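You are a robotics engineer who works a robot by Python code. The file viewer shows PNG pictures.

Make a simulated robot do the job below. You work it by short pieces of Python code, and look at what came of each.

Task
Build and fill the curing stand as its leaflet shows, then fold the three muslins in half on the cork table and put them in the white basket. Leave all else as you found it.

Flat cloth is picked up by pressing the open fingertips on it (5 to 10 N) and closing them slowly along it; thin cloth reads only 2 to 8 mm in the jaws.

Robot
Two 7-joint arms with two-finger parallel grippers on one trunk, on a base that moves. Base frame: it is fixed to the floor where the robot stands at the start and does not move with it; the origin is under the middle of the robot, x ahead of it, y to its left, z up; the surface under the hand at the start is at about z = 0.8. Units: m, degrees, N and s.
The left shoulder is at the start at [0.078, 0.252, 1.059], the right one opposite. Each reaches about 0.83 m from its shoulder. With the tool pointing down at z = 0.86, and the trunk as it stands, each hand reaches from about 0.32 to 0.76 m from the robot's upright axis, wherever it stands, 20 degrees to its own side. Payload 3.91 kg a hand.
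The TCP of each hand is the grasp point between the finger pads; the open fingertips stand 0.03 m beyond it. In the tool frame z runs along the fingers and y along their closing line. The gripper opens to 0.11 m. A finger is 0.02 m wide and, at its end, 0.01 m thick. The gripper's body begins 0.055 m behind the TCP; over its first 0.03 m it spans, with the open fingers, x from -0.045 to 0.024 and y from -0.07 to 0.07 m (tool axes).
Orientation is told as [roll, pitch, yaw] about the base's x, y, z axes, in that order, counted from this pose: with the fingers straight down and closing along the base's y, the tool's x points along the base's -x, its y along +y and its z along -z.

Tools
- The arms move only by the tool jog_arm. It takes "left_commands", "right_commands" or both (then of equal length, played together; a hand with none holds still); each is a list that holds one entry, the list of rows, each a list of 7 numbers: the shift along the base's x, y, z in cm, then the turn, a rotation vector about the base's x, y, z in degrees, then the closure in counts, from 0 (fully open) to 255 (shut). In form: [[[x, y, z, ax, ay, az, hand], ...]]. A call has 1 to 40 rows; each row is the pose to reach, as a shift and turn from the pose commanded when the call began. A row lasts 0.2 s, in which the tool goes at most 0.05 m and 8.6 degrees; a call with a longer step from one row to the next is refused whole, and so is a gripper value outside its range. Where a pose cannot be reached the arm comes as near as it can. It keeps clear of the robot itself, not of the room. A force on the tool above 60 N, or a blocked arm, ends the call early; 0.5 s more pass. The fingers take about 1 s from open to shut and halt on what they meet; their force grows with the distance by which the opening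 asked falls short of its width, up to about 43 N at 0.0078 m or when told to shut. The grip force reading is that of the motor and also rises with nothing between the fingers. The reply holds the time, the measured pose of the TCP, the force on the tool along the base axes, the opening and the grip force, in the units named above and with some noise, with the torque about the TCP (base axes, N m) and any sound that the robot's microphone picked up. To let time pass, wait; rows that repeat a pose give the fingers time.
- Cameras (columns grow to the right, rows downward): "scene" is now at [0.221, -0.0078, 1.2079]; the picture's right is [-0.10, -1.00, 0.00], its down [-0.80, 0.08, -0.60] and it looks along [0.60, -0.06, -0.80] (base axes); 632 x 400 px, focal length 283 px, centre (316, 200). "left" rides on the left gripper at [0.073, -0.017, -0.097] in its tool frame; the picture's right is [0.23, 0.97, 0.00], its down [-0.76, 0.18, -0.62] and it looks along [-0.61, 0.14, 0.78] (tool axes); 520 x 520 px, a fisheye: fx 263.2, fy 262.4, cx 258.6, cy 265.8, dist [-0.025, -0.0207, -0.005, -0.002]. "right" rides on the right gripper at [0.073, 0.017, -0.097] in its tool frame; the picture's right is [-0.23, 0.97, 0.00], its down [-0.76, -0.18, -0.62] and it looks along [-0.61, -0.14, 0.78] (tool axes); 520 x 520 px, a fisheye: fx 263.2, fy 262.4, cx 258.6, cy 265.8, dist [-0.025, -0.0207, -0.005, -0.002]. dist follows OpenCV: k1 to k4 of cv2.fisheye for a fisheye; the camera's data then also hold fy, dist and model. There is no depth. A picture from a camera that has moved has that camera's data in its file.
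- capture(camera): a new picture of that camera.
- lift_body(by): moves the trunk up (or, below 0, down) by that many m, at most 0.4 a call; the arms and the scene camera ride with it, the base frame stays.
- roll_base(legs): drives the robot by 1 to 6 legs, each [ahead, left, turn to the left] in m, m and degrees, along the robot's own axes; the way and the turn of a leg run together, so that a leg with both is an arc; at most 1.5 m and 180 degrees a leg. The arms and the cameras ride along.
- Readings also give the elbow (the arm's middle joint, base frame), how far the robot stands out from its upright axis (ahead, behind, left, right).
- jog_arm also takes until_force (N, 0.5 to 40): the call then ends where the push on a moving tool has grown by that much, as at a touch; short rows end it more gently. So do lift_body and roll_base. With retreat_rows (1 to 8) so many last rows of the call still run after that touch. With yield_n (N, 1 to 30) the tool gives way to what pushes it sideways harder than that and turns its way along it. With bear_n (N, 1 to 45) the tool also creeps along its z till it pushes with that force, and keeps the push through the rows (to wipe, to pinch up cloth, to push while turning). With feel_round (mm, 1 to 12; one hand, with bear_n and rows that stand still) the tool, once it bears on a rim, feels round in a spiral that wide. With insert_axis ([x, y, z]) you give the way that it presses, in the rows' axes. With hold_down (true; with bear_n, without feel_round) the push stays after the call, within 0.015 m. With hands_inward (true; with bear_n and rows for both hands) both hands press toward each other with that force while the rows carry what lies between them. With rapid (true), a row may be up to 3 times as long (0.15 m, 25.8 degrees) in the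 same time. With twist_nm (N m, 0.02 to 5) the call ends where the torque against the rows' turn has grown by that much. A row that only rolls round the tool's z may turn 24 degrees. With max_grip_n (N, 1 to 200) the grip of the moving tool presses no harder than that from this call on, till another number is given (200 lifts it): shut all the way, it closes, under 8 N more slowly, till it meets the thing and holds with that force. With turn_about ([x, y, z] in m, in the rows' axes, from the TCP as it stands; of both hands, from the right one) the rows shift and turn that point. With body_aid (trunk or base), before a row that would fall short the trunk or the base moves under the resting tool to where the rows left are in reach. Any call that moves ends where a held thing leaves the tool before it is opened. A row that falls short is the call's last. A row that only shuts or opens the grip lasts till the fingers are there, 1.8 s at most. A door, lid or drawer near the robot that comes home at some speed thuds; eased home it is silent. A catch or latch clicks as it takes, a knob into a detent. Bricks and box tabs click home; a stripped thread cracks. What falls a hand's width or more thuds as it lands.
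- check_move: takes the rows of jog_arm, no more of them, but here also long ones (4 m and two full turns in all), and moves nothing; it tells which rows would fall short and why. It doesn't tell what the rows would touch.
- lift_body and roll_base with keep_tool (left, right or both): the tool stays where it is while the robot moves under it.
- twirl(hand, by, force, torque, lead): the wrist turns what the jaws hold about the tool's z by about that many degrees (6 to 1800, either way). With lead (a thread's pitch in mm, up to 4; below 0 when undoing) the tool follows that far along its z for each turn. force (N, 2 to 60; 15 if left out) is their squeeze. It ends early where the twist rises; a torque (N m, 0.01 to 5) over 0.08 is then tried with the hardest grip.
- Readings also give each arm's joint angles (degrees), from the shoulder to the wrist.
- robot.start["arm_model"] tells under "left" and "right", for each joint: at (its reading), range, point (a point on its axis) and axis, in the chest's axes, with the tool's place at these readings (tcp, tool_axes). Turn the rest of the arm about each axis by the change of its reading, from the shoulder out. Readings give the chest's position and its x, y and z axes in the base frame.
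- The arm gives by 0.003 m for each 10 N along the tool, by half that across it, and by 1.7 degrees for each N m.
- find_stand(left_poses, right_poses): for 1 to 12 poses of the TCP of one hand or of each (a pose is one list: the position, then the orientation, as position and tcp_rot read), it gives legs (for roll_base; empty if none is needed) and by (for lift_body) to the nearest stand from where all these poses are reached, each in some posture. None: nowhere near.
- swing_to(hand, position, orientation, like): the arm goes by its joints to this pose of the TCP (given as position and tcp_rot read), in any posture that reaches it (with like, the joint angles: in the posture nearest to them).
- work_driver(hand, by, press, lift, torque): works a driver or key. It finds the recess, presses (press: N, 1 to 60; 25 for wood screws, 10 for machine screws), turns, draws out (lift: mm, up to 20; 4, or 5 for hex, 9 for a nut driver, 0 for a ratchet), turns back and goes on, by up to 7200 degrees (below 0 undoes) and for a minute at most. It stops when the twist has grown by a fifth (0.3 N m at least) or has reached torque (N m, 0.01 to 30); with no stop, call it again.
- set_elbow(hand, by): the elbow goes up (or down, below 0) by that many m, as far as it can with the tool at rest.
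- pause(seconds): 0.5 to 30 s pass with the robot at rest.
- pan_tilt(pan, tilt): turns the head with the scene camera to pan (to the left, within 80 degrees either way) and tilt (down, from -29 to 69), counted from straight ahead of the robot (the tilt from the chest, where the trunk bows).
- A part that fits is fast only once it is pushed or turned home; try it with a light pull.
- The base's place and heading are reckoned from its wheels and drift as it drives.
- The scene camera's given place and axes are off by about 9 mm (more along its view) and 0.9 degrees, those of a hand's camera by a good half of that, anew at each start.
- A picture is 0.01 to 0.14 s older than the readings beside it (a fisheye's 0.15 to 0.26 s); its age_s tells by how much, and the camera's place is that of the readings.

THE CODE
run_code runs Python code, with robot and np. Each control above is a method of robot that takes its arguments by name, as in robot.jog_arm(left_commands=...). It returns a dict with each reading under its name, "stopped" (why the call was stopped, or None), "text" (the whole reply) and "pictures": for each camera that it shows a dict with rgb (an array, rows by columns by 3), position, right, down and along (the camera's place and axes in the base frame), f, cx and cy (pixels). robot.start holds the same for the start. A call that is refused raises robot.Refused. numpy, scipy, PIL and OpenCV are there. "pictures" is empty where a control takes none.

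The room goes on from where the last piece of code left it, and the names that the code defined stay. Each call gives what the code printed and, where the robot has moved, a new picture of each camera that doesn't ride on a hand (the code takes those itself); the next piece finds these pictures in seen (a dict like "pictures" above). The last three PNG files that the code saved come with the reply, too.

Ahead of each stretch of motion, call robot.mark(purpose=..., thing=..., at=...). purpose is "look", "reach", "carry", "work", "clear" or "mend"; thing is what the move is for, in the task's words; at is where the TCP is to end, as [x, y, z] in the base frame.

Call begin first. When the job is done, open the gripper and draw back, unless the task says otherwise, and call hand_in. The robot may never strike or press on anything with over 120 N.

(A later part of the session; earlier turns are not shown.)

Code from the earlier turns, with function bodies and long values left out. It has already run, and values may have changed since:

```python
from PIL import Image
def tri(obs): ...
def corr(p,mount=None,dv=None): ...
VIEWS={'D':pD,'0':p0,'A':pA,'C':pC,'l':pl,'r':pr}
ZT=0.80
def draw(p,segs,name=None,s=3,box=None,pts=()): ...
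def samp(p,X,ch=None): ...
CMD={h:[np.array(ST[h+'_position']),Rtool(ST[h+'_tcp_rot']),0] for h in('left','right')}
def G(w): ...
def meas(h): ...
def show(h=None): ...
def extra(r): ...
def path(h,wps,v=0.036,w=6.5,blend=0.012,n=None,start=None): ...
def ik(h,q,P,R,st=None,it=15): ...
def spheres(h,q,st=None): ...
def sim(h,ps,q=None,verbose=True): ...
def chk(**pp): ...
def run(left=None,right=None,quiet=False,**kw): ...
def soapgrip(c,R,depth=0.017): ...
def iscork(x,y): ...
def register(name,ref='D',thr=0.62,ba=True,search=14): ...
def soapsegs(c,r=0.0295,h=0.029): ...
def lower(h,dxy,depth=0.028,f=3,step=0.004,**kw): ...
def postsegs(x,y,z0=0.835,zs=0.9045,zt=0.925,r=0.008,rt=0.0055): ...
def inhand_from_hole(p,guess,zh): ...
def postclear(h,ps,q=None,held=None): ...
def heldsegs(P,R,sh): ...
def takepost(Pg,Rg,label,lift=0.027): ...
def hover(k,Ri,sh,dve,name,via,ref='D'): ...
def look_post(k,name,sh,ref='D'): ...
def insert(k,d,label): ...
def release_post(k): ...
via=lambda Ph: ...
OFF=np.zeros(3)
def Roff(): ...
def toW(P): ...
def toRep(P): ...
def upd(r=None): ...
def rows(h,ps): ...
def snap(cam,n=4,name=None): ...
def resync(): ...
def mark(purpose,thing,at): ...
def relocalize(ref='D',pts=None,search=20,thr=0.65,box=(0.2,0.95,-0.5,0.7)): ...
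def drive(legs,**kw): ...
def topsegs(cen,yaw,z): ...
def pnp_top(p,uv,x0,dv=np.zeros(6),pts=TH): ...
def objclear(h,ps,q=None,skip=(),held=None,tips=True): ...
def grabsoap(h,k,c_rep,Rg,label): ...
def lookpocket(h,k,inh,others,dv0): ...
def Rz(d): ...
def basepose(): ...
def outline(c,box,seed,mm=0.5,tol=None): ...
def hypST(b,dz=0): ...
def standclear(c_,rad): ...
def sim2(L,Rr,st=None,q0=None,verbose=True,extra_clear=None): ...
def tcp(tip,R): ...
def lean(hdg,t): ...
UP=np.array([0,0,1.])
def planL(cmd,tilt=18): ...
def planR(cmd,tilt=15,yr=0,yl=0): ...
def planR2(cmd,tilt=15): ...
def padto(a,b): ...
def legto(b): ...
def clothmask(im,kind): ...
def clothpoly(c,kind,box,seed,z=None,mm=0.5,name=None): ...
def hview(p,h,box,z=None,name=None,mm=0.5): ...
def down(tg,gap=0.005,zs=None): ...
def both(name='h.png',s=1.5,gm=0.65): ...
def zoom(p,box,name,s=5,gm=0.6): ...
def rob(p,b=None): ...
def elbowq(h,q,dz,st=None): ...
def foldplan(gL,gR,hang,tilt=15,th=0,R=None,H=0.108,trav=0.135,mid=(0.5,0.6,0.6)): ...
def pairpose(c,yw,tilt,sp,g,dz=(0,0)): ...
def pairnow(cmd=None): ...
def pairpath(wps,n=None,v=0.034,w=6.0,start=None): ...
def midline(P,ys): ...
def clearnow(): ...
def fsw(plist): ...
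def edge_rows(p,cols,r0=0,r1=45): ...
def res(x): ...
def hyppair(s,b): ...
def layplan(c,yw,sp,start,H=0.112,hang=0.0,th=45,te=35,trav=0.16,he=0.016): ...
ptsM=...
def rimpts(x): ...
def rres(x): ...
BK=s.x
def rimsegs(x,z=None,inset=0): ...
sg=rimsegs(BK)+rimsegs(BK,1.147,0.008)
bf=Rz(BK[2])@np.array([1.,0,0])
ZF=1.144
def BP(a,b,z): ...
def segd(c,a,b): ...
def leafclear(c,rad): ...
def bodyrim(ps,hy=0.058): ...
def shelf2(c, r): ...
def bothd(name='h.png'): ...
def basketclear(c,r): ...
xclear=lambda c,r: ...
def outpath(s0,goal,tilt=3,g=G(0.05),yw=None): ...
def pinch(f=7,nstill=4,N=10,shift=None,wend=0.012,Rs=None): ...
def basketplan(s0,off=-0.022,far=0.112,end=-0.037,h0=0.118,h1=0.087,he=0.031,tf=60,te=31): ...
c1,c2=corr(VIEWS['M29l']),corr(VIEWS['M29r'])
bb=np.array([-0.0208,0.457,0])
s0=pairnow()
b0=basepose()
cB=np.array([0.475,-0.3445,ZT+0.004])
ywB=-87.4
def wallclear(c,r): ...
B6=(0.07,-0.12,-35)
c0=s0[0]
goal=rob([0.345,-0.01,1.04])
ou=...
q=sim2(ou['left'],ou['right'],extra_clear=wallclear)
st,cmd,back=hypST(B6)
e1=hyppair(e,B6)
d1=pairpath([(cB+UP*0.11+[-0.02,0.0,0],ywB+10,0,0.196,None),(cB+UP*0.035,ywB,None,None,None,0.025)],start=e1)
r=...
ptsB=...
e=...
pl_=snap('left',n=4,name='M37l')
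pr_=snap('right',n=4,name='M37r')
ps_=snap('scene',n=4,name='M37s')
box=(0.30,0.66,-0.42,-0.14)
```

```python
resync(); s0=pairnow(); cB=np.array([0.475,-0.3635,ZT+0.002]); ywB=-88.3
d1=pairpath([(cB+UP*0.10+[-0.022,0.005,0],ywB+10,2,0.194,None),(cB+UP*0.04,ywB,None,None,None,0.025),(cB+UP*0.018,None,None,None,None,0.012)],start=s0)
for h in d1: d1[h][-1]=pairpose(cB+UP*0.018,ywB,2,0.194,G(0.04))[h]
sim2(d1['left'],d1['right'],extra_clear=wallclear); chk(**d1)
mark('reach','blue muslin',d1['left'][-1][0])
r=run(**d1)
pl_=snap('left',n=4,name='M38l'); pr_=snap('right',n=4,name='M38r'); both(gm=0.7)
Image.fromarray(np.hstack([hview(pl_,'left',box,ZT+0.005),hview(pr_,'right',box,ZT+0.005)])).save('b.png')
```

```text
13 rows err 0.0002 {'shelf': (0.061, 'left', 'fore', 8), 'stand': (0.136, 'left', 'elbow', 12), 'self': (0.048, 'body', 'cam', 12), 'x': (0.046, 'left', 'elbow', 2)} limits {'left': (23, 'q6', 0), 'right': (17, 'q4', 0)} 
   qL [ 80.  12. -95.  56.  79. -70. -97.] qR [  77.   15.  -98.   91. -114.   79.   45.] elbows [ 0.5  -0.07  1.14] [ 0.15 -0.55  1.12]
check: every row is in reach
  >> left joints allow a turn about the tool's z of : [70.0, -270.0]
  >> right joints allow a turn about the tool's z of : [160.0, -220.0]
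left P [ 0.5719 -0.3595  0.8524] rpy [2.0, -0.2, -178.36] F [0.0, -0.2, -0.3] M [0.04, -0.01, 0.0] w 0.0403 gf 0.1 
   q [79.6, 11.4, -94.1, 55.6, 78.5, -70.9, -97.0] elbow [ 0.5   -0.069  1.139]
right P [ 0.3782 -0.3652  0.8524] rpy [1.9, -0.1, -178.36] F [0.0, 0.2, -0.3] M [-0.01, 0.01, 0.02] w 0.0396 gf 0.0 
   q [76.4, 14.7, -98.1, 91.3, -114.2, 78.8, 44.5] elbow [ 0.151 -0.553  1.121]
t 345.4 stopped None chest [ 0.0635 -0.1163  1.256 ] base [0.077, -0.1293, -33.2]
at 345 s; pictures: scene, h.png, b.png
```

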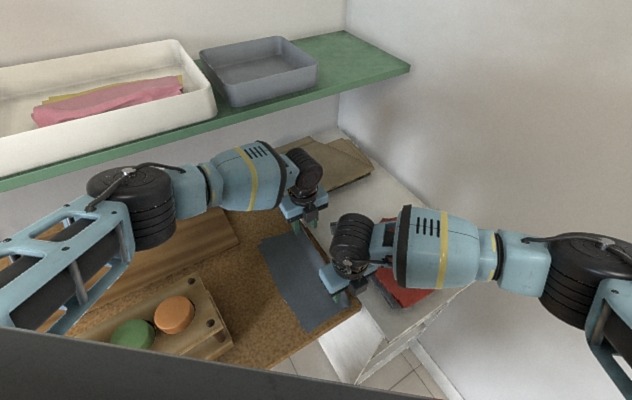

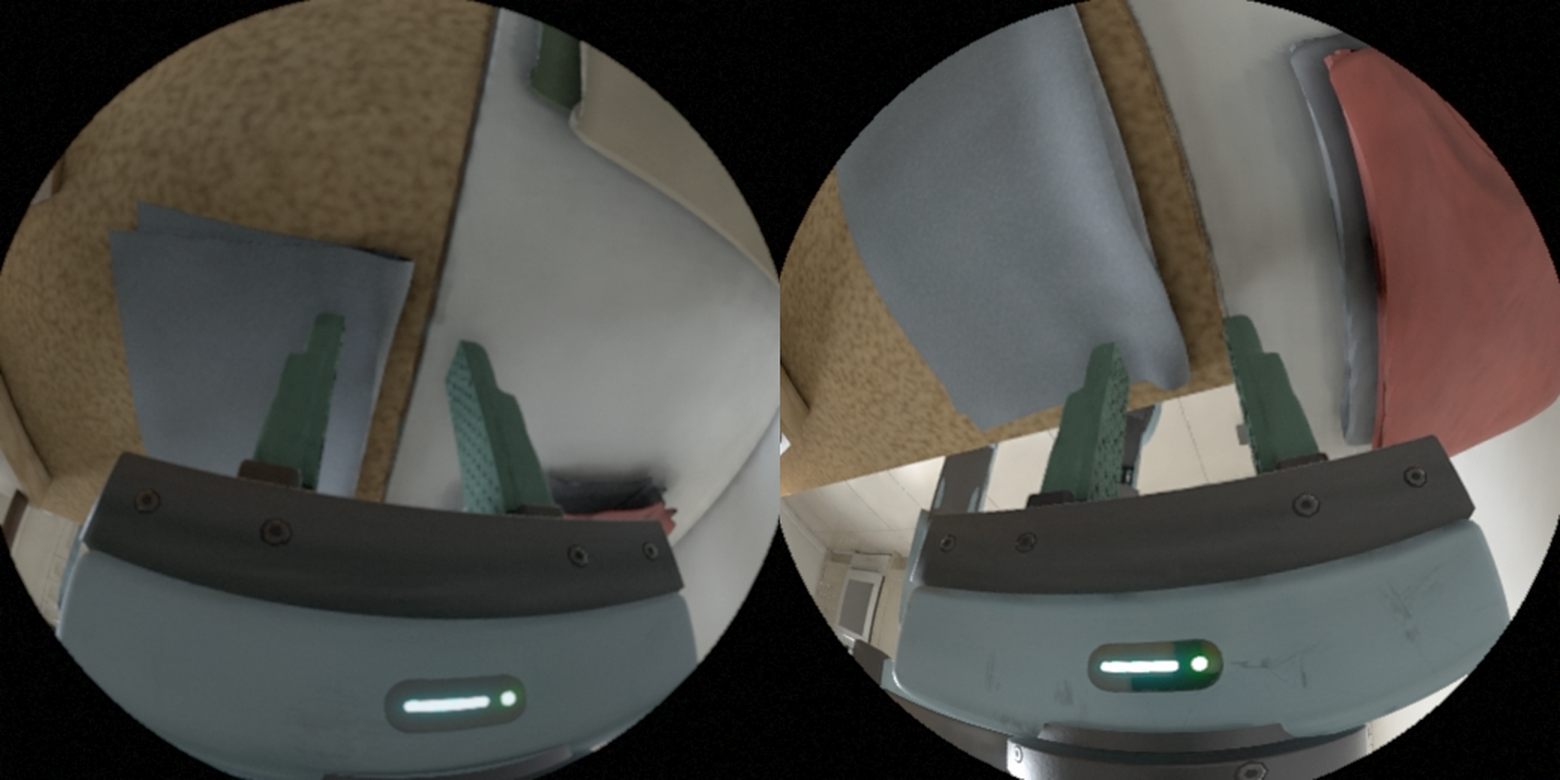

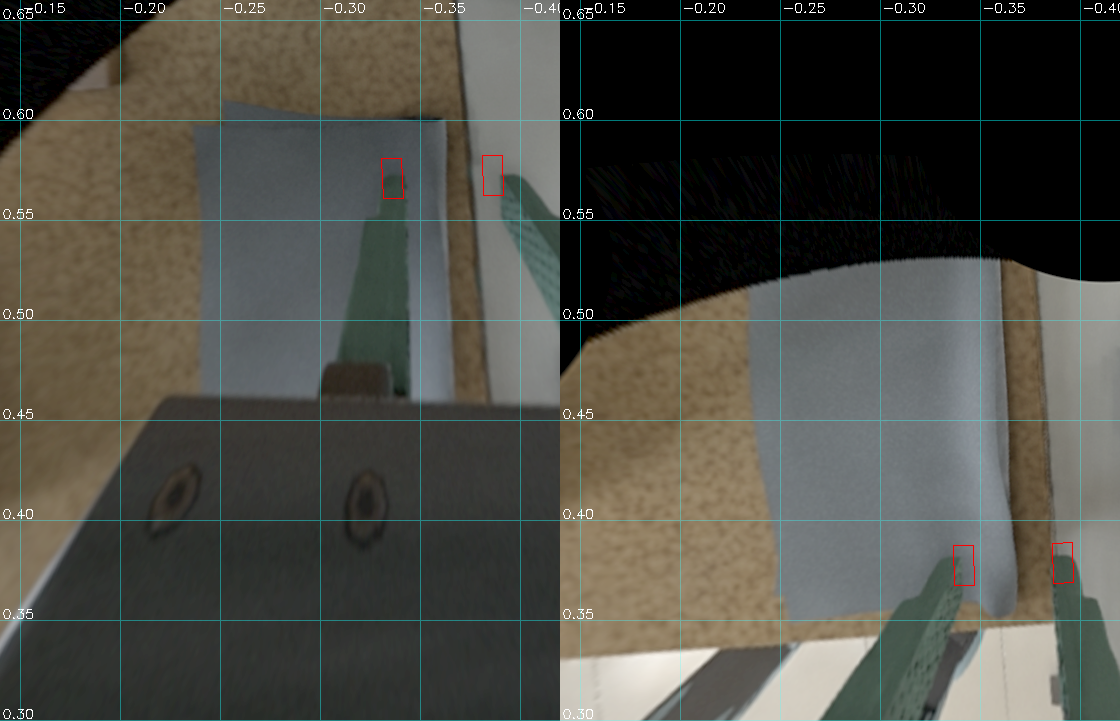

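```python
o={h:path(h,[(CMD[h][0]+[0.002 if h=='right' else 0,0.001 if h=='right' else 0,-0.012],None,None,0.008)],n=3) for h in('left','right')}
r=run(**o,quiet=True)
fb=-(Rz(ywB)@np.array([1.,0,0]))
mark('work','blue muslin',CMD['left'][0])
r=pinch(f=5,nstill=5,N=4,shift={'left':fb*0.85,'right':fb*0.9})
pl_=snap('left',n=4,name='M39l'); pr_=snap('right',n=4,name='M39r'); both(gm=0.7)
Image.fromarray(np.hstack([hview(pl_,'left',box,ZT+0.005),hview(pr_,'right',box,ZT+0.005)])).save('b.png')
```

```text
>> left joints allow a turn about the tool's z of : [70.0, -270.0]
  >> right joints allow a turn about the tool's z of : [160.0, -220.0]
  >> left_mean force : [-0.58, -0.87, 4.37]
  >> right_mean force : [0.22, -0.99, 4.26]
  >> left joints allow a turn about the tool's z of : [70.0, -300.0]
  >> right joints allow a turn about the tool's z of : [160.0, -220.0]
left P [ 0.5708 -0.3463  0.8327] rpy [2.3, -0.3, -178.16] F [-0.3, -1.3, 3.4] M [0.02, -0.05, -0.01] w 0.0019 gf 43.3 
   q [77.4, 13.2, -94.1, 57.1, 77.0, -69.0, -96.6] elbow [ 0.502 -0.057  1.128]
right P [ 0.3803 -0.3488  0.8361] rpy [1.9, 0.1, -178.36] F [-0.4, -0.9, 4.0] M [0.02, 0.05, 0.02] w 0.01 gf 20.4 
   q [74.6, 12.2, -98.9, 88.9, -115.9, 77.7, 45.5] elbow [ 0.158 -0.539  1.11 ]
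t 349.5 stopped None chest [ 0.063  -0.1164  1.256 ] base [0.077, -0.1294, -33.2]
at 350 s; pictures: scene, h.png, b.png
```

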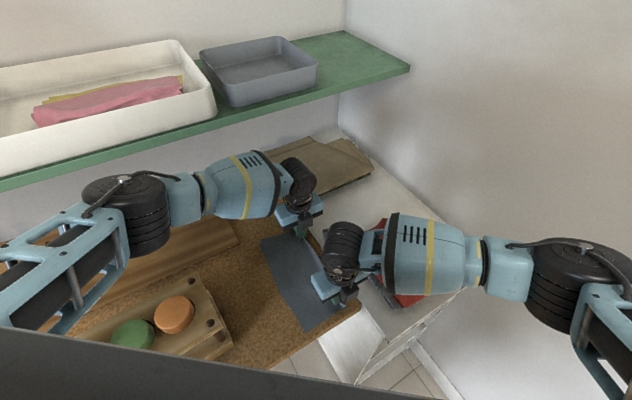

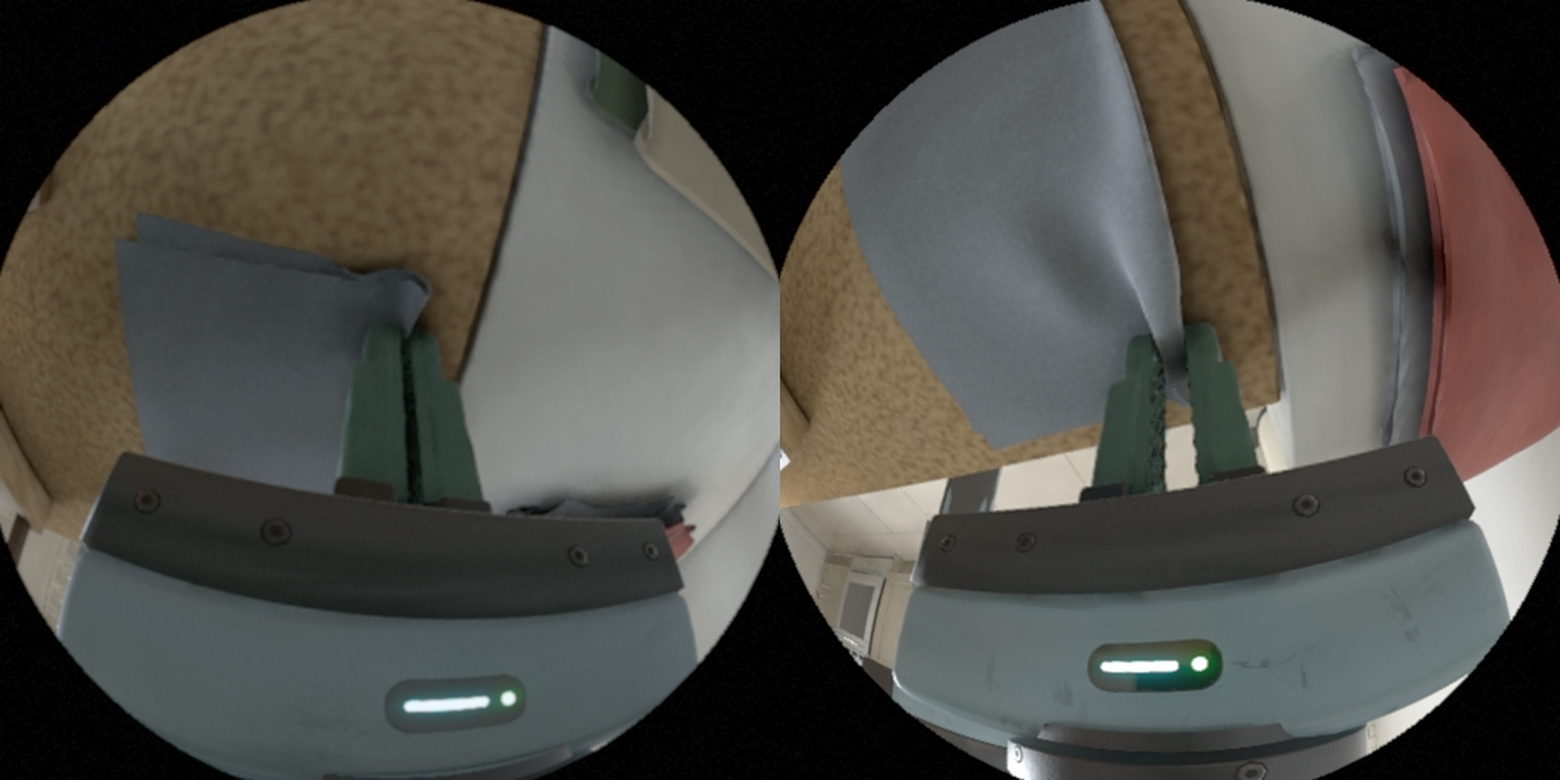

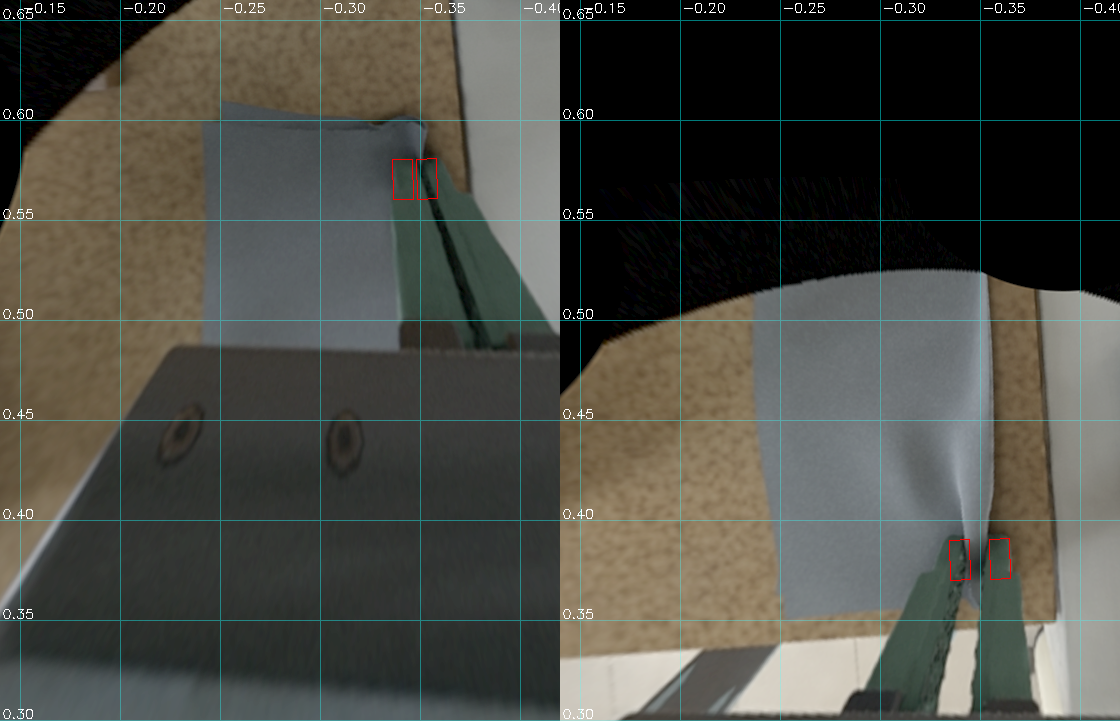

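```python
s0=pairnow(); print(s0); b0=basepose()
o=pairpath([(s0[0]+UP*0.012,None,None,s0[3]-0.001,255,0.012),(s0[0]+UP*0.085+[-0.005,0.025,0],s0[1]+4,None,None,None,0.022),(np.array([0.44,-0.325,ZT+0.16]),-66,8,None,None,0.025)],start=s0,w=5)
q=sim2(o['left'],o['right'],extra_clear=wallclear); e=pairpath.end
o2=pairpath([(rob([0.41,0,1.10]),b0[2]-8,25,None,None,0.032),(rob([0.497,0,1.357]),b0[2],53,None,None,0.032)],start=e)
sim2(o2['left'],o2['right'],q0=q,extra_clear=wallclear); chk(left=o['left']+o2['left'],right=o['right']+o2['right'])
mark('carry','blue muslin',[0.73,0.04,1.21])
r=run(**o)
pl_=snap('left',n=3,name='M40l'); pr_=snap('right',n=3,name='M40r'); both(gm=0.75)
```

```text
(array([ 0.4756, -0.3486,  0.8044]), np.float64(-89.30236248648819), np.float64(2.101797642576249), np.float64(0.1902970460913379), 255.0, (np.float64(-0.0016959800706873307), np.float64(0.0016959800706873307)))
11 rows err 0.0 {'shelf': (0.052, 'left', 'elbow', 8), 'stand': (0.126, 'left', 'elbow', 0), 'self': (0.044, 'body', 'cam', 1), 'x': (0.041, 'left', 'elbow', 10)} limits {'left': (34, 'q6', 10), 'right': (23, 'q6', 10)} 
   qL [ 89.  34. -89. 101.  76. -81. -53.] qR [  91.   18.  -94.  111. -106.   92.   34.] elbows [0.55 0.05 1.2 ] [ 0.16 -0.58  1.2 ]
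15 rows err 0.0001 {'shelf': (0.054, 'left', 'elbow', 0), 'stand': (0.17, 'left', 'body', 0), 'self': (0.044, 'body', 'cam', 0), 'x': (0.038, 'left', 'elbow', 1)} limits {'left': (15, 'q6', 12), 'right': (16, 'q6', 9)} 
   qL [ 122.   28.  -73.  109.   65. -100.  -15.] qR [ 127.   29.  -78.  109. -111.   96.  -13.] elbows [0.53 0.03 1.38] [ 0.08 -0.6   1.4 ]
check: every row is in reach
  >> left joints allow a turn about the tool's z of : [120.0, -230.0]
  >> right joints allow a turn about the tool's z of : [150.0, -210.0]
left P [ 0.5254 -0.2815  0.9886] rpy [7.5, 0.3, -156.16] F [0.1, -0.6, -0.1] M [0.07, 0.0, -0.01] w 0.0019 gf 18.3 
   q [88.3, 33.9, -88.7, 101.3, 75.4, -81.3, -53.3] elbow [0.551 0.047 1.198]
right P [ 0.3513 -0.3594  0.9915] rpy [8.1, -0.1, -156.06] F [0.0, -0.4, -0.1] M [0.07, 0.0, 0.02] w 0.01 gf 20.4 
   q [90.1, 18.5, -93.4, 111.3, -107.0, 92.0, 34.6] elbow [ 0.156 -0.581  1.199]
t 352.2 stopped None chest [ 0.0636 -0.1165  1.256 ] base [0.077, -0.1294, -33.2]
at 354 s; pictures: scene, h.png
```

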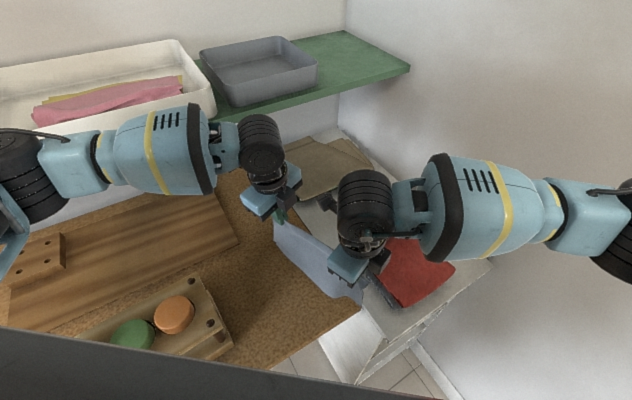

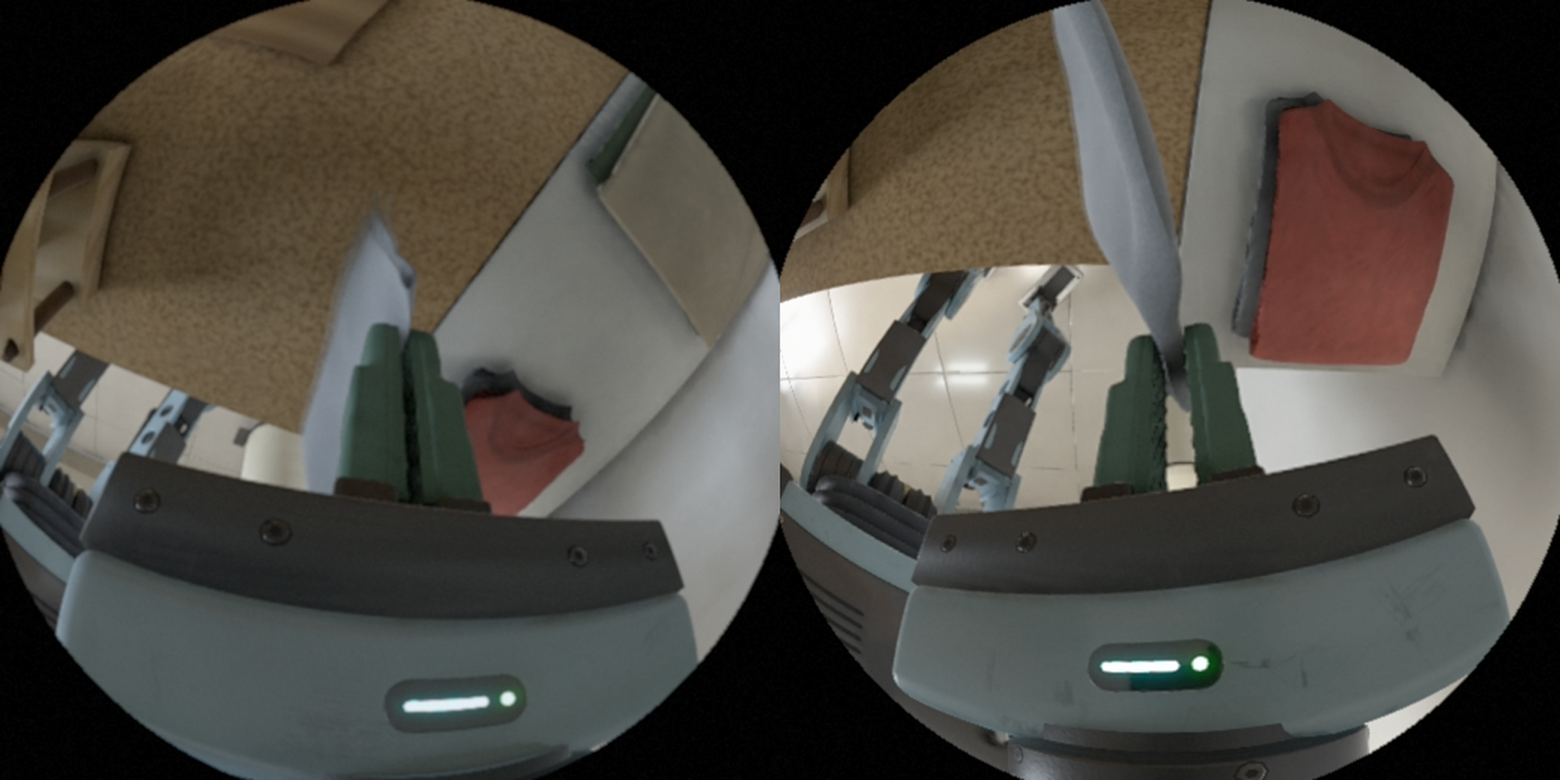

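```python
r=run(**o2)
B7=(0.14,-0.093,5.0)
if not r['stopped']:
    r=drive([legto(B7)]); print(basepose(), pairnow())
try: relocalize('M33s',pts=ptsM,search=30,thr=0.5); print(basepose(),OFF)
except Exception as e: print('fail',e)
pl_=snap('left',n=4,name='M41l'); pr_=snap('right',n=4,name='M41r'); ps_=snap('scene',n=4,name='M41s'); bothd(); draw(corr(ps_),sg,'s.png',4,(225,0,495,160))
```

```text
>> left joints allow a turn about the tool's z of : [160.0, -190.0]
  >> right joints allow a turn about the tool's z of : [190.0, -160.0]
left P [ 0.5146 -0.3146  1.371 ] rpy [52.9, 0.5, -125.06] F [2.7, -0.8, -0.3] M [0.03, 0.2, -0.12] w 0.0019 gf 17.9 
   q [120.6, 27.6, -72.0, 109.2, 64.4, -100.7, -15.9] elbow [0.529 0.024 1.375]
right P [ 0.4051 -0.4711  1.3746] rpy [53.0, -0.3, -125.26] F [-0.2, -0.5, 0.0] M [0.06, -0.01, 0.08] w 0.0022 gf 16.6 
   q [126.1, 28.7, -78.0, 108.9, -112.0, 96.7, -13.4] elbow [ 0.081 -0.599  1.397]
t 357.7 stopped None chest [ 0.0632 -0.1163  1.2563] base [0.077, -0.1294, -33.2]
left P [0.6035 0.0432 1.3707] rpy [52.9, 0.5, -85.46] F [2.6, 1.0, -0.4] M [-0.09, 0.15, -0.11] w 0.0019 gf 17.9 
   q [120.6, 27.6, -72.0, 109.2, 64.4, -100.7, -15.9] elbow [0.399 0.313 1.375]
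right P [ 0.6187 -0.1474  1.374 ] rpy [53.0, -0.3, -85.66] F [0.1, -0.2, -0.2] M [0.05, 0.02, 0.03] w 0.0022 gf 16.5 
   q [126.0, 28.7, -78.0, 109.0, -112.0, 96.7, -13.3] elbow [ 0.45  -0.453  1.397]
t 360.5 stopped None chest [ 0.1293 -0.092   1.256 ] base [0.1459, -0.0945, 6.8]
[ 0.1425 -0.0892  4.9442] (array([ 0.635 , -0.0502,  1.3543]), np.float64(4.549916779238832), np.float64(52.9492100823324), np.float64(0.19152627821826682), np.float64(255.0), (np.float64(-0.0016706736871924255), np.float64(0.0016706736871924255)))
reloc n 249 shift mm [-6.8721  5.9963] deg 0.7673909576141343 res mm 0.10690661454146322
[ 0.1398 -0.0901  5.7116] [-0.0043  0.0071 -0.019 ]
at 361 s; pictures: scene, h.png, s.png
```

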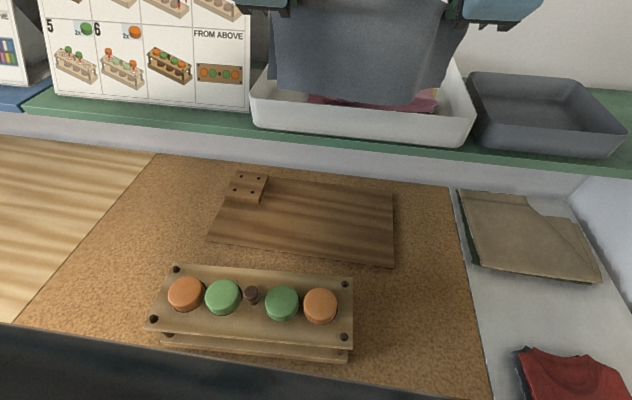

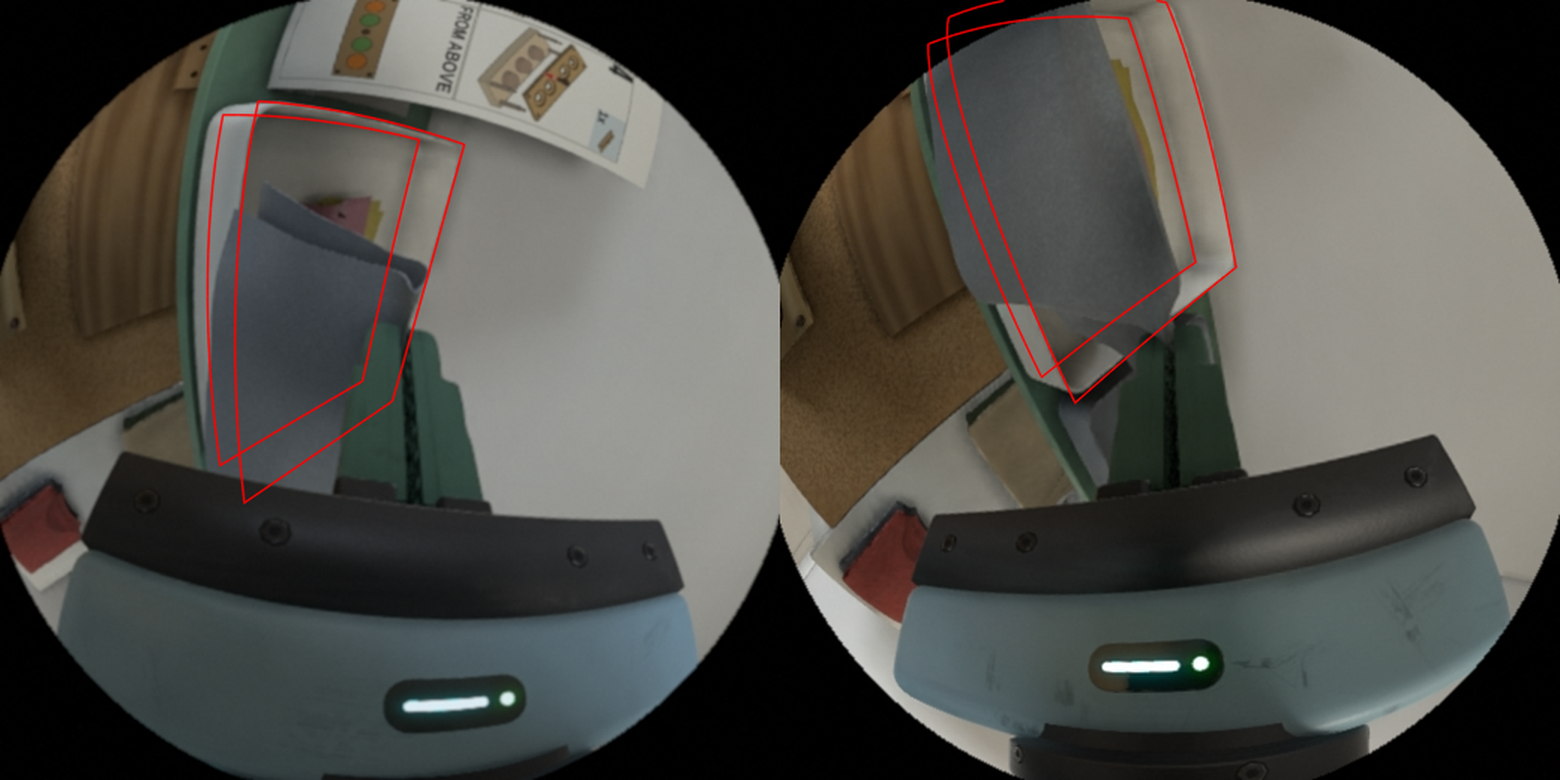

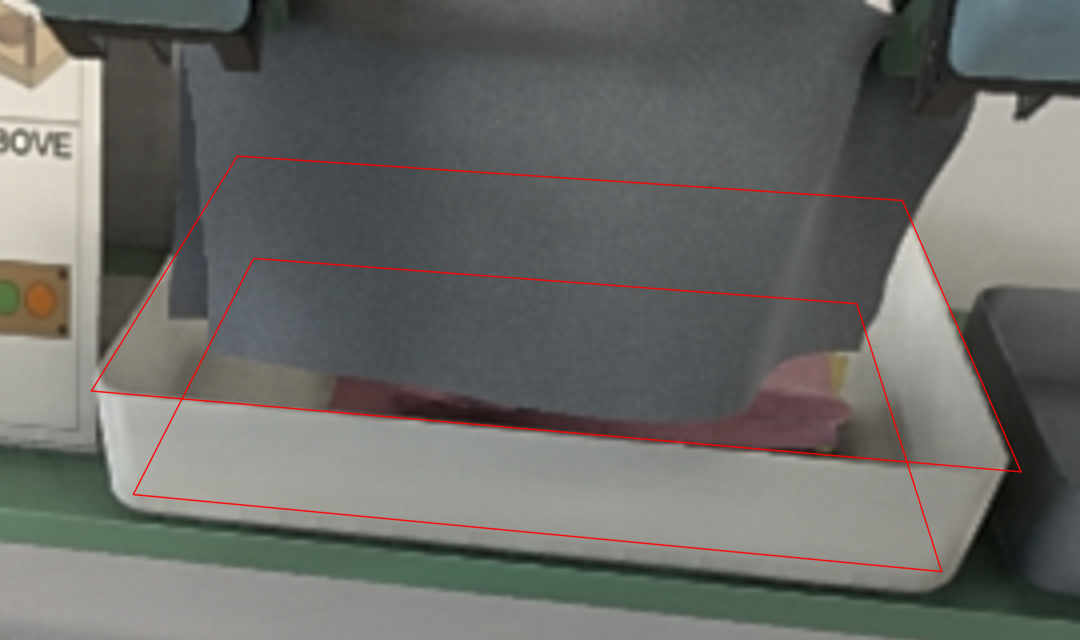

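```python
pr_=snap('right',n=8,name='M41r'); ps_=snap('scene',n=8,name='M41s'); pl_=snap('left',n=8,name='M41l')
zoom(pr_,(110,120,330,300),'a.png',5,0.6); zoom(ps_,(250,0,490,120),'s.png',5,0.7); zoom(pl_,(110,100,310,340),'b.png',4,0.6)
cs,cl,cr=corr(ps_),corr(pl_),corr(pr_)
print('near-left',tri([(cs,277,87.5),(cl,235/1.5,211/1.5)]),'far-left',tri([(cs,267.5,79),(cl,262/1.5,183/1.5)]),'tips',pairnow()[0])
```

```text
near-left (array([0.623 , 0.0761, 1.2414]), [1.1, 1.1]) far-left (array([0.631 , 0.0927, 1.2489]), [1.5, 1.5]) tips [ 0.6317 -0.0446  1.3543]
at 361 s; pictures: a.png, s.png, b.png
```

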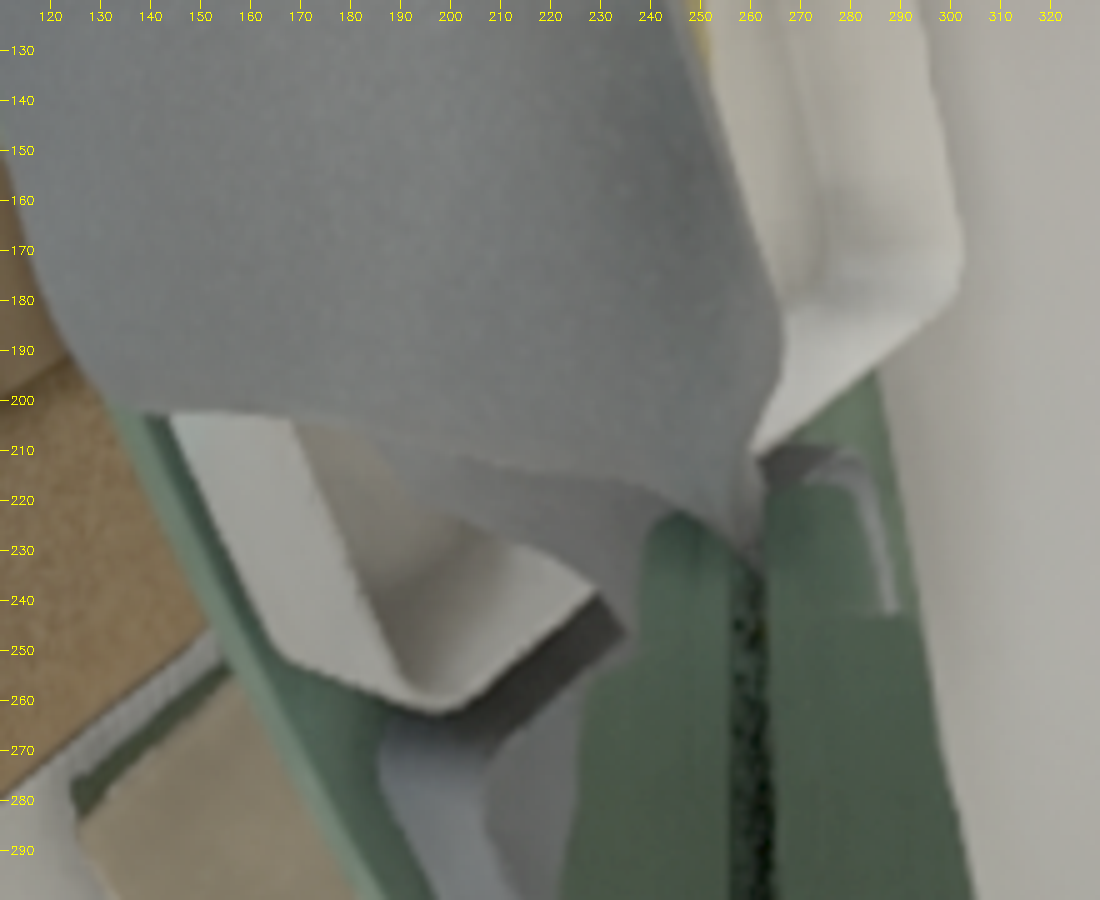

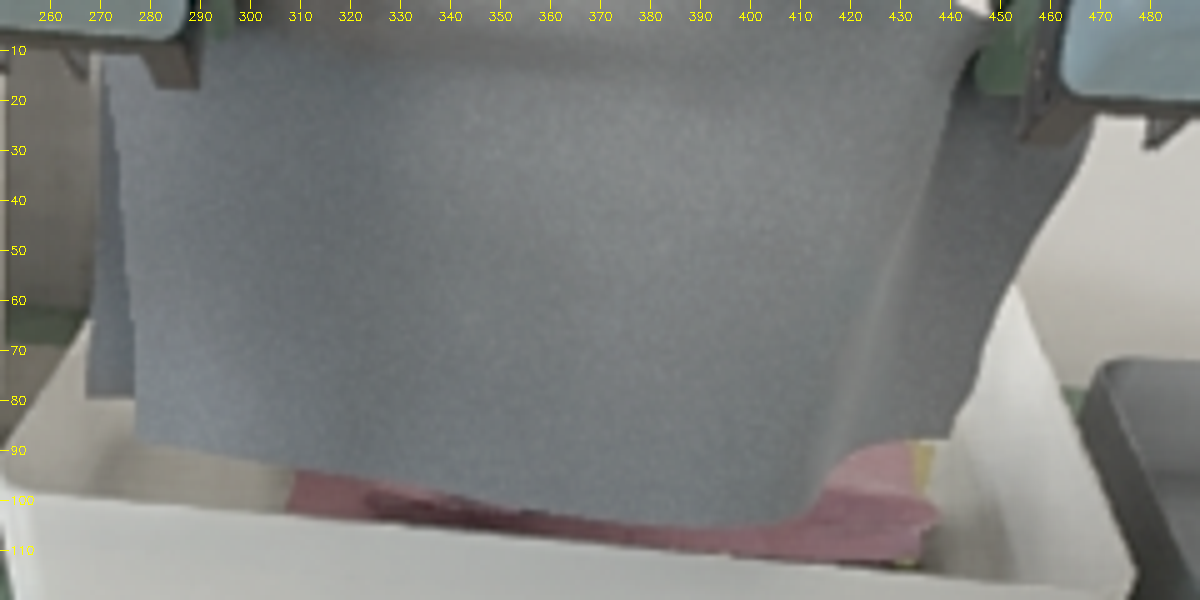

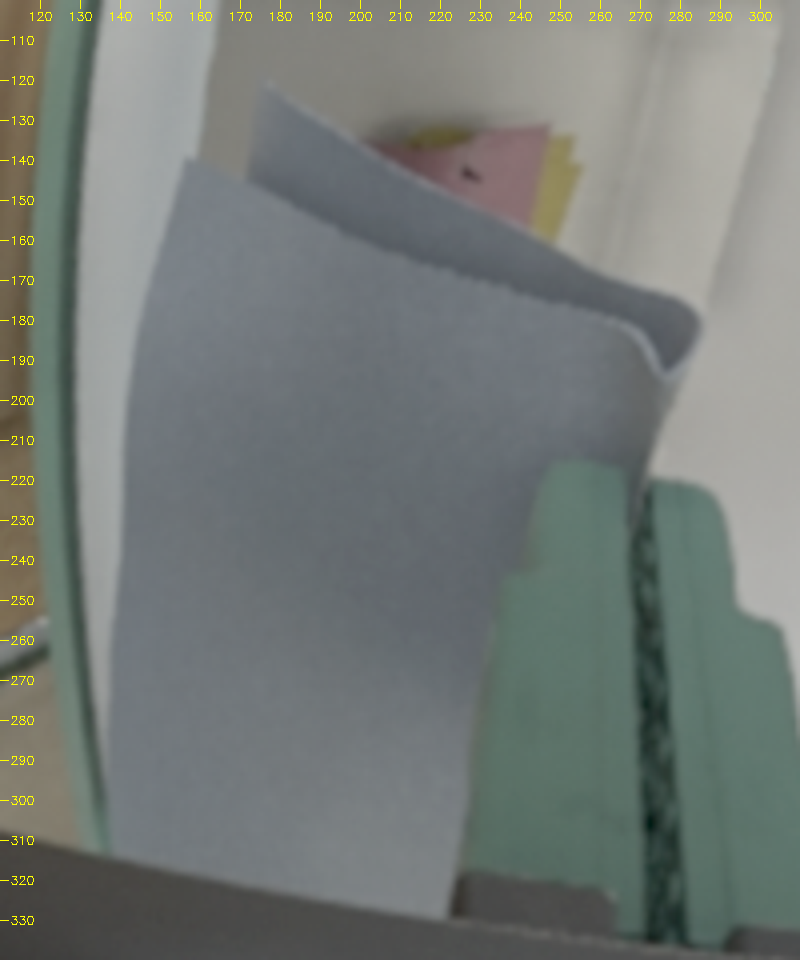

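```python
resync(); s0=pairnow(); print(s0); s0=(s0[0],s0[1],s0[2],s0[3],s0[4],s0[5])
yw=BK[2]; off=-0.022; far=0.110
go=pairpath([(BP(-0.06,off,1.354),yw,56,s0[3]+0.002,None,0.028),(BP(far-0.025,off,ZF+0.175),None,60,None,None,0.025),(BP(far,off,ZF+0.134),None,60,None,None,0.014)],start=s0); e=pairpath.end
dn=pairpath([(BP(far-0.085,off,ZF+0.100),None,46,None,None,0.02),(BP(-0.05,off,ZF+0.041),None,32,None,None,0.015)],start=e,w=4); e=pairpath.end
relp=[pairpose(e[0]-bf*0.010*k/3+UP*0.010*k/3,e[1],e[2],e[3],G(0.006+0.036*k/3),dz=e[5]) for k in(1,2,3)]; rel={h:[p_[h] for p_ in relp] for h in go}
q=sim2(go['left'],go['right'],extra_clear=leafclear); q=sim2(dn['left']+rel['left'],dn['right']+rel['right'],q0=q,extra_clear=leafclear)
for h in go: print(h,bodyrim(go[h]),bodyrim(dn[h]+rel[h]))
chk(left=go['left']+dn['left']+rel['left'],right=go['right']+dn['right']+rel['right'])
mark('carry','blue muslin',dn['left'][-1][0])
r=run(**go)
pl_=snap('left',n=4,name='M42l'); pr_=snap('right',n=4,name='M42r'); ps_=snap('scene',n=4,name='M42s'); both(gm=0.7); zoom(ps_,(280,10,470,130),'s.png',6,0.8)
```

```text
(array([ 0.6317, -0.0446,  1.3543]), np.float64(5.317312315152251), np.float64(52.949212059699825), np.float64(0.19152627680568465), np.float64(255.0), (np.float64(-0.0016706736871924255), np.float64(0.0016706736871924255)))
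16 rows err 0.0002 {'shelf': (0.112, 'left', 'body', 15), 'stand': (0.299, 'left', 'elbow', 15), 'self': (0.046, 'body', 'cam', 0), 'x': (0.03, 'left', 'cam', 15)} limits {'left': (16, 'q6', 0), 'right': (20, 'q6', 0)} 
   qL [109.   1. -80.  39.  49. -57. -45.] qR [ 111.   11.  -85.   48. -127.   57.  -43.] elbows [0.45 0.17 1.31] [ 0.5  -0.34  1.32]
15 rows err 0.0 {'shelf': (0.035, 'left', 'finger', 12), 'stand': (0.285, 'left', 'elbow', 11), 'self': (0.048, 'body', 'cam', 0), 'x': (0.032, 'left', 'cam', 0)} limits {'left': (26, 'q6', 14), 'right': (29, 'q6', 14)} 
   qL [106.  17. -78.  79.  65. -89. -31.] qR [ 110.   26.  -83.   84. -109.   86.  -32.] elbows [0.44 0.26 1.3 ] [ 0.49 -0.43  1.31]
left (0.07, 15, [0.01, -0.016, 0.03]) (0.023, 11, [-0.045, -0.058, -0.055])
right (0.073, 15, [0.01, -0.016, 0.03]) (0.025, 14, [-0.01, -0.037, -0.01])
check: every row is in reach
  >> left joints allow a turn about the tool's z of : [130.0, -240.0]
  >> right joints allow a turn about the tool's z of : [230.0, -130.0]
left P [0.8815 0.0476 1.2919] rpy [59.8, 0.0, -84.89] F [2.9, 0.5, 0.0] M [-0.1, 0.19, -0.13] w 0.0019 gf 17.8 
   q [108.5, 1.0, -78.8, 38.4, 48.3, -57.4, -45.6] elbow [0.45  0.168 1.313]
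right P [ 0.8986 -0.1449  1.2949] rpy [59.9, 0.0, -84.79] F [0.1, 0.6, -0.4] M [0.04, 0.01, 0.04] w 0.0022 gf 17.1 
   q [110.3, 11.1, -84.6, 48.4, -126.9, 56.8, -43.3] elbow [ 0.498 -0.345  1.32 ]
t 364.6 stopped None chest [ 0.1264 -0.0934  1.256 ] base [0.1459, -0.0946, 6.8]
at 366 s; pictures: scene, h.png, s.png
```

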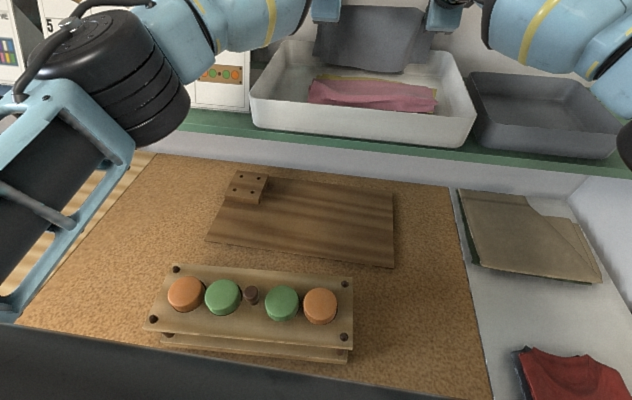

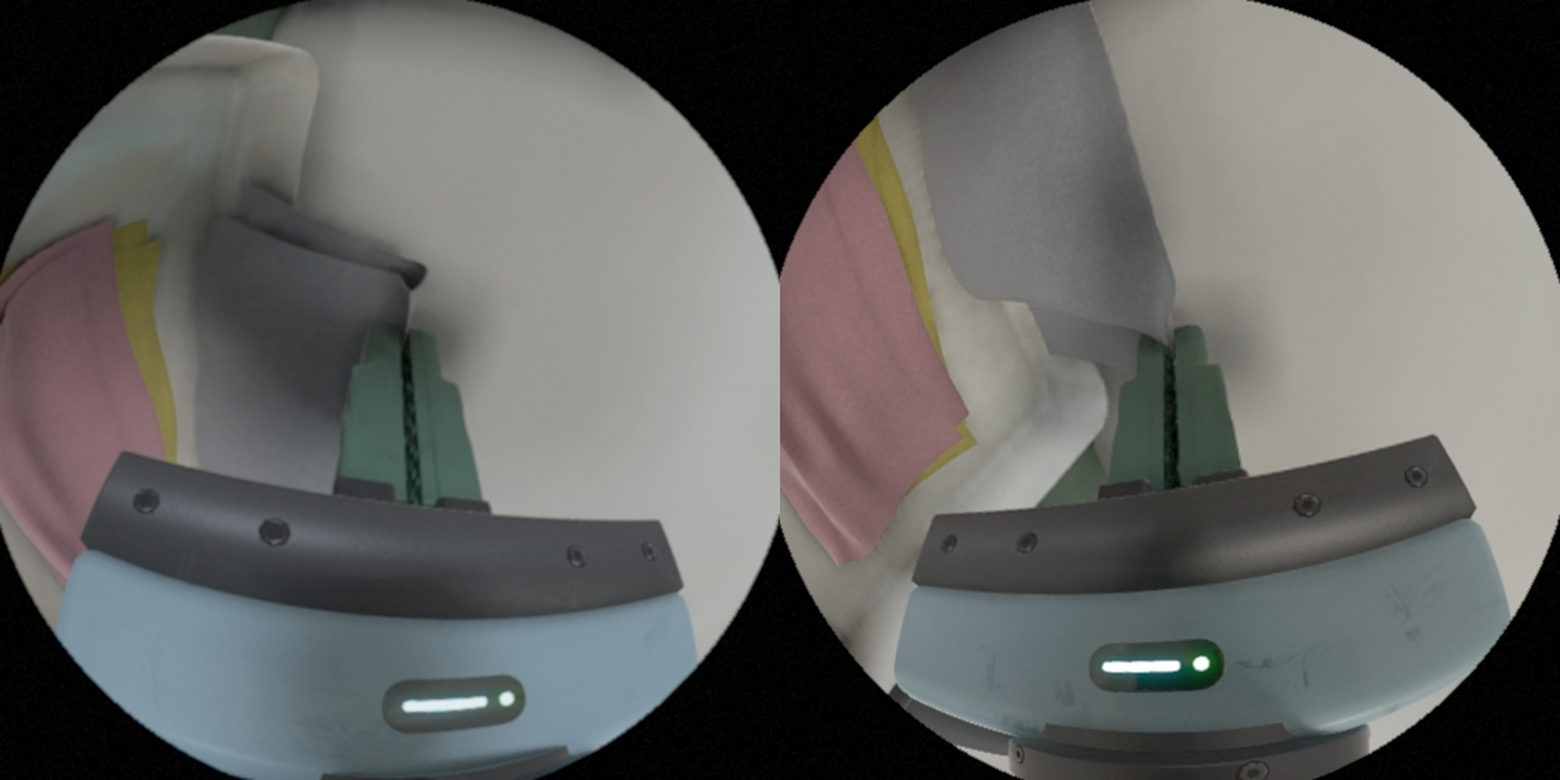

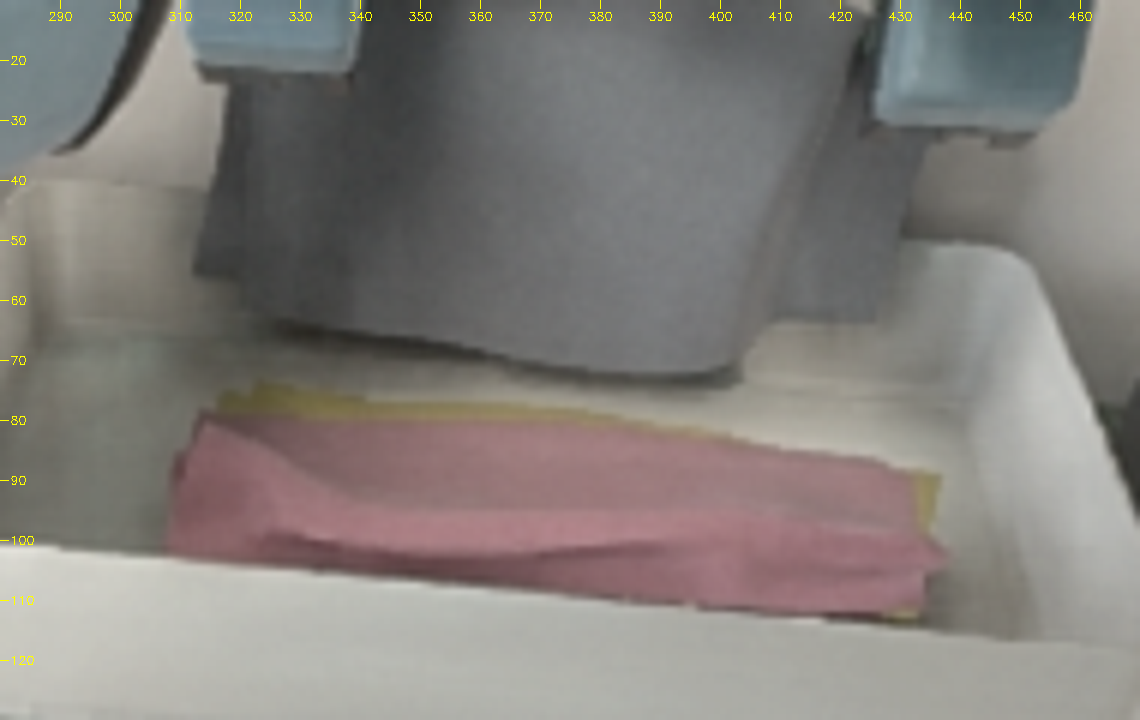

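```python
e0=pairnow()
dn=pairpath([(BP(far-0.035,off,ZF+0.130),None,55,None,None,0.018),(BP(far-0.098,off,ZF+0.100),None,44,None,None,0.018),(BP(-0.054,off,ZF+0.042),None,32,None,None,0.015)],start=e0,w=4); e=pairpath.end
relp=[pairpose(e[0]-bf*0.008*k/3+UP*0.011*k/3,e[1],e[2],e[3],G(0.006+0.034*k/3),dz=e[5]) for k in(1,2,3)]; rel={h:[p_[h] for p_ in relp] for h in go}
q=sim2(dn['left']+rel['left'],dn['right']+rel['right'],extra_clear=leafclear)
for h in go: print(h,bodyrim(dn[h]+rel[h]))
r=run(**dn)
pl_=snap('left',n=4,name='M43l'); pr_=snap('right',n=4,name='M43r'); ps_=snap('scene',n=4,name='M43s'); both(gm=0.7); zoom(ps_,(280,30,470,140),'s.png',6,0.8)
box=(0.68,0.96,-0.24,0.12)
Image.fromarray(np.hstack([hview(pl_,'left',box,ZF+0.016,mm=0.5),hview(pr_,'right',box,ZF+0.016,mm=0.5)])).save('b.png')
```

```text
16 rows err 0.0002 {'shelf': (0.037, 'left', 'finger', 13), 'stand': (0.281, 'left', 'elbow', 12), 'self': (0.048, 'body', 'cam', 0), 'x': (0.032, 'left', 'cam', 0)} limits {'left': (24, 'q6', 15), 'right': (29, 'q6', 15)} 
   qL [105.  17. -76.  79.  64. -91. -31.] qR [ 109.   26.  -82.   84. -109.   86.  -32.] elbows [0.44 0.26 1.29] [ 0.49 -0.43  1.31]
left (0.024, 15, [0.01, -0.036, -0.02])
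right (0.025, 15, [-0.01, -0.036, -0.01])
  >> left joints allow a turn about the tool's z of : [140.0, -240.0]
  >> right joints allow a turn about the tool's z of : [230.0, -140.0]
left P [0.7289 0.034  1.2103] rpy [31.9, 0.0, -85.19] F [1.6, -0.7, 0.0] M [-0.05, 0.14, -0.02] w 0.0019 gf 17.8 
   q [105.2, 16.3, -78.2, 77.3, 65.3, -87.9, -31.9] elbow [0.438 0.256 1.294]
right P [ 0.7453 -0.1587  1.2137] rpy [32.1, 0.0, -84.69] F [0.2, 0.7, -0.2] M [0.06, 0.02, 0.02] w 0.0022 gf 16.6 
   q [108.4, 25.2, -83.0, 83.0, -110.1, 84.8, -32.2] elbow [ 0.489 -0.426  1.308]
t 368.5 stopped None chest [ 0.1263 -0.0935  1.2561] base [0.146, -0.0945, 6.8]
at 369 s; pictures: scene, h.png, s.png, b.png
```

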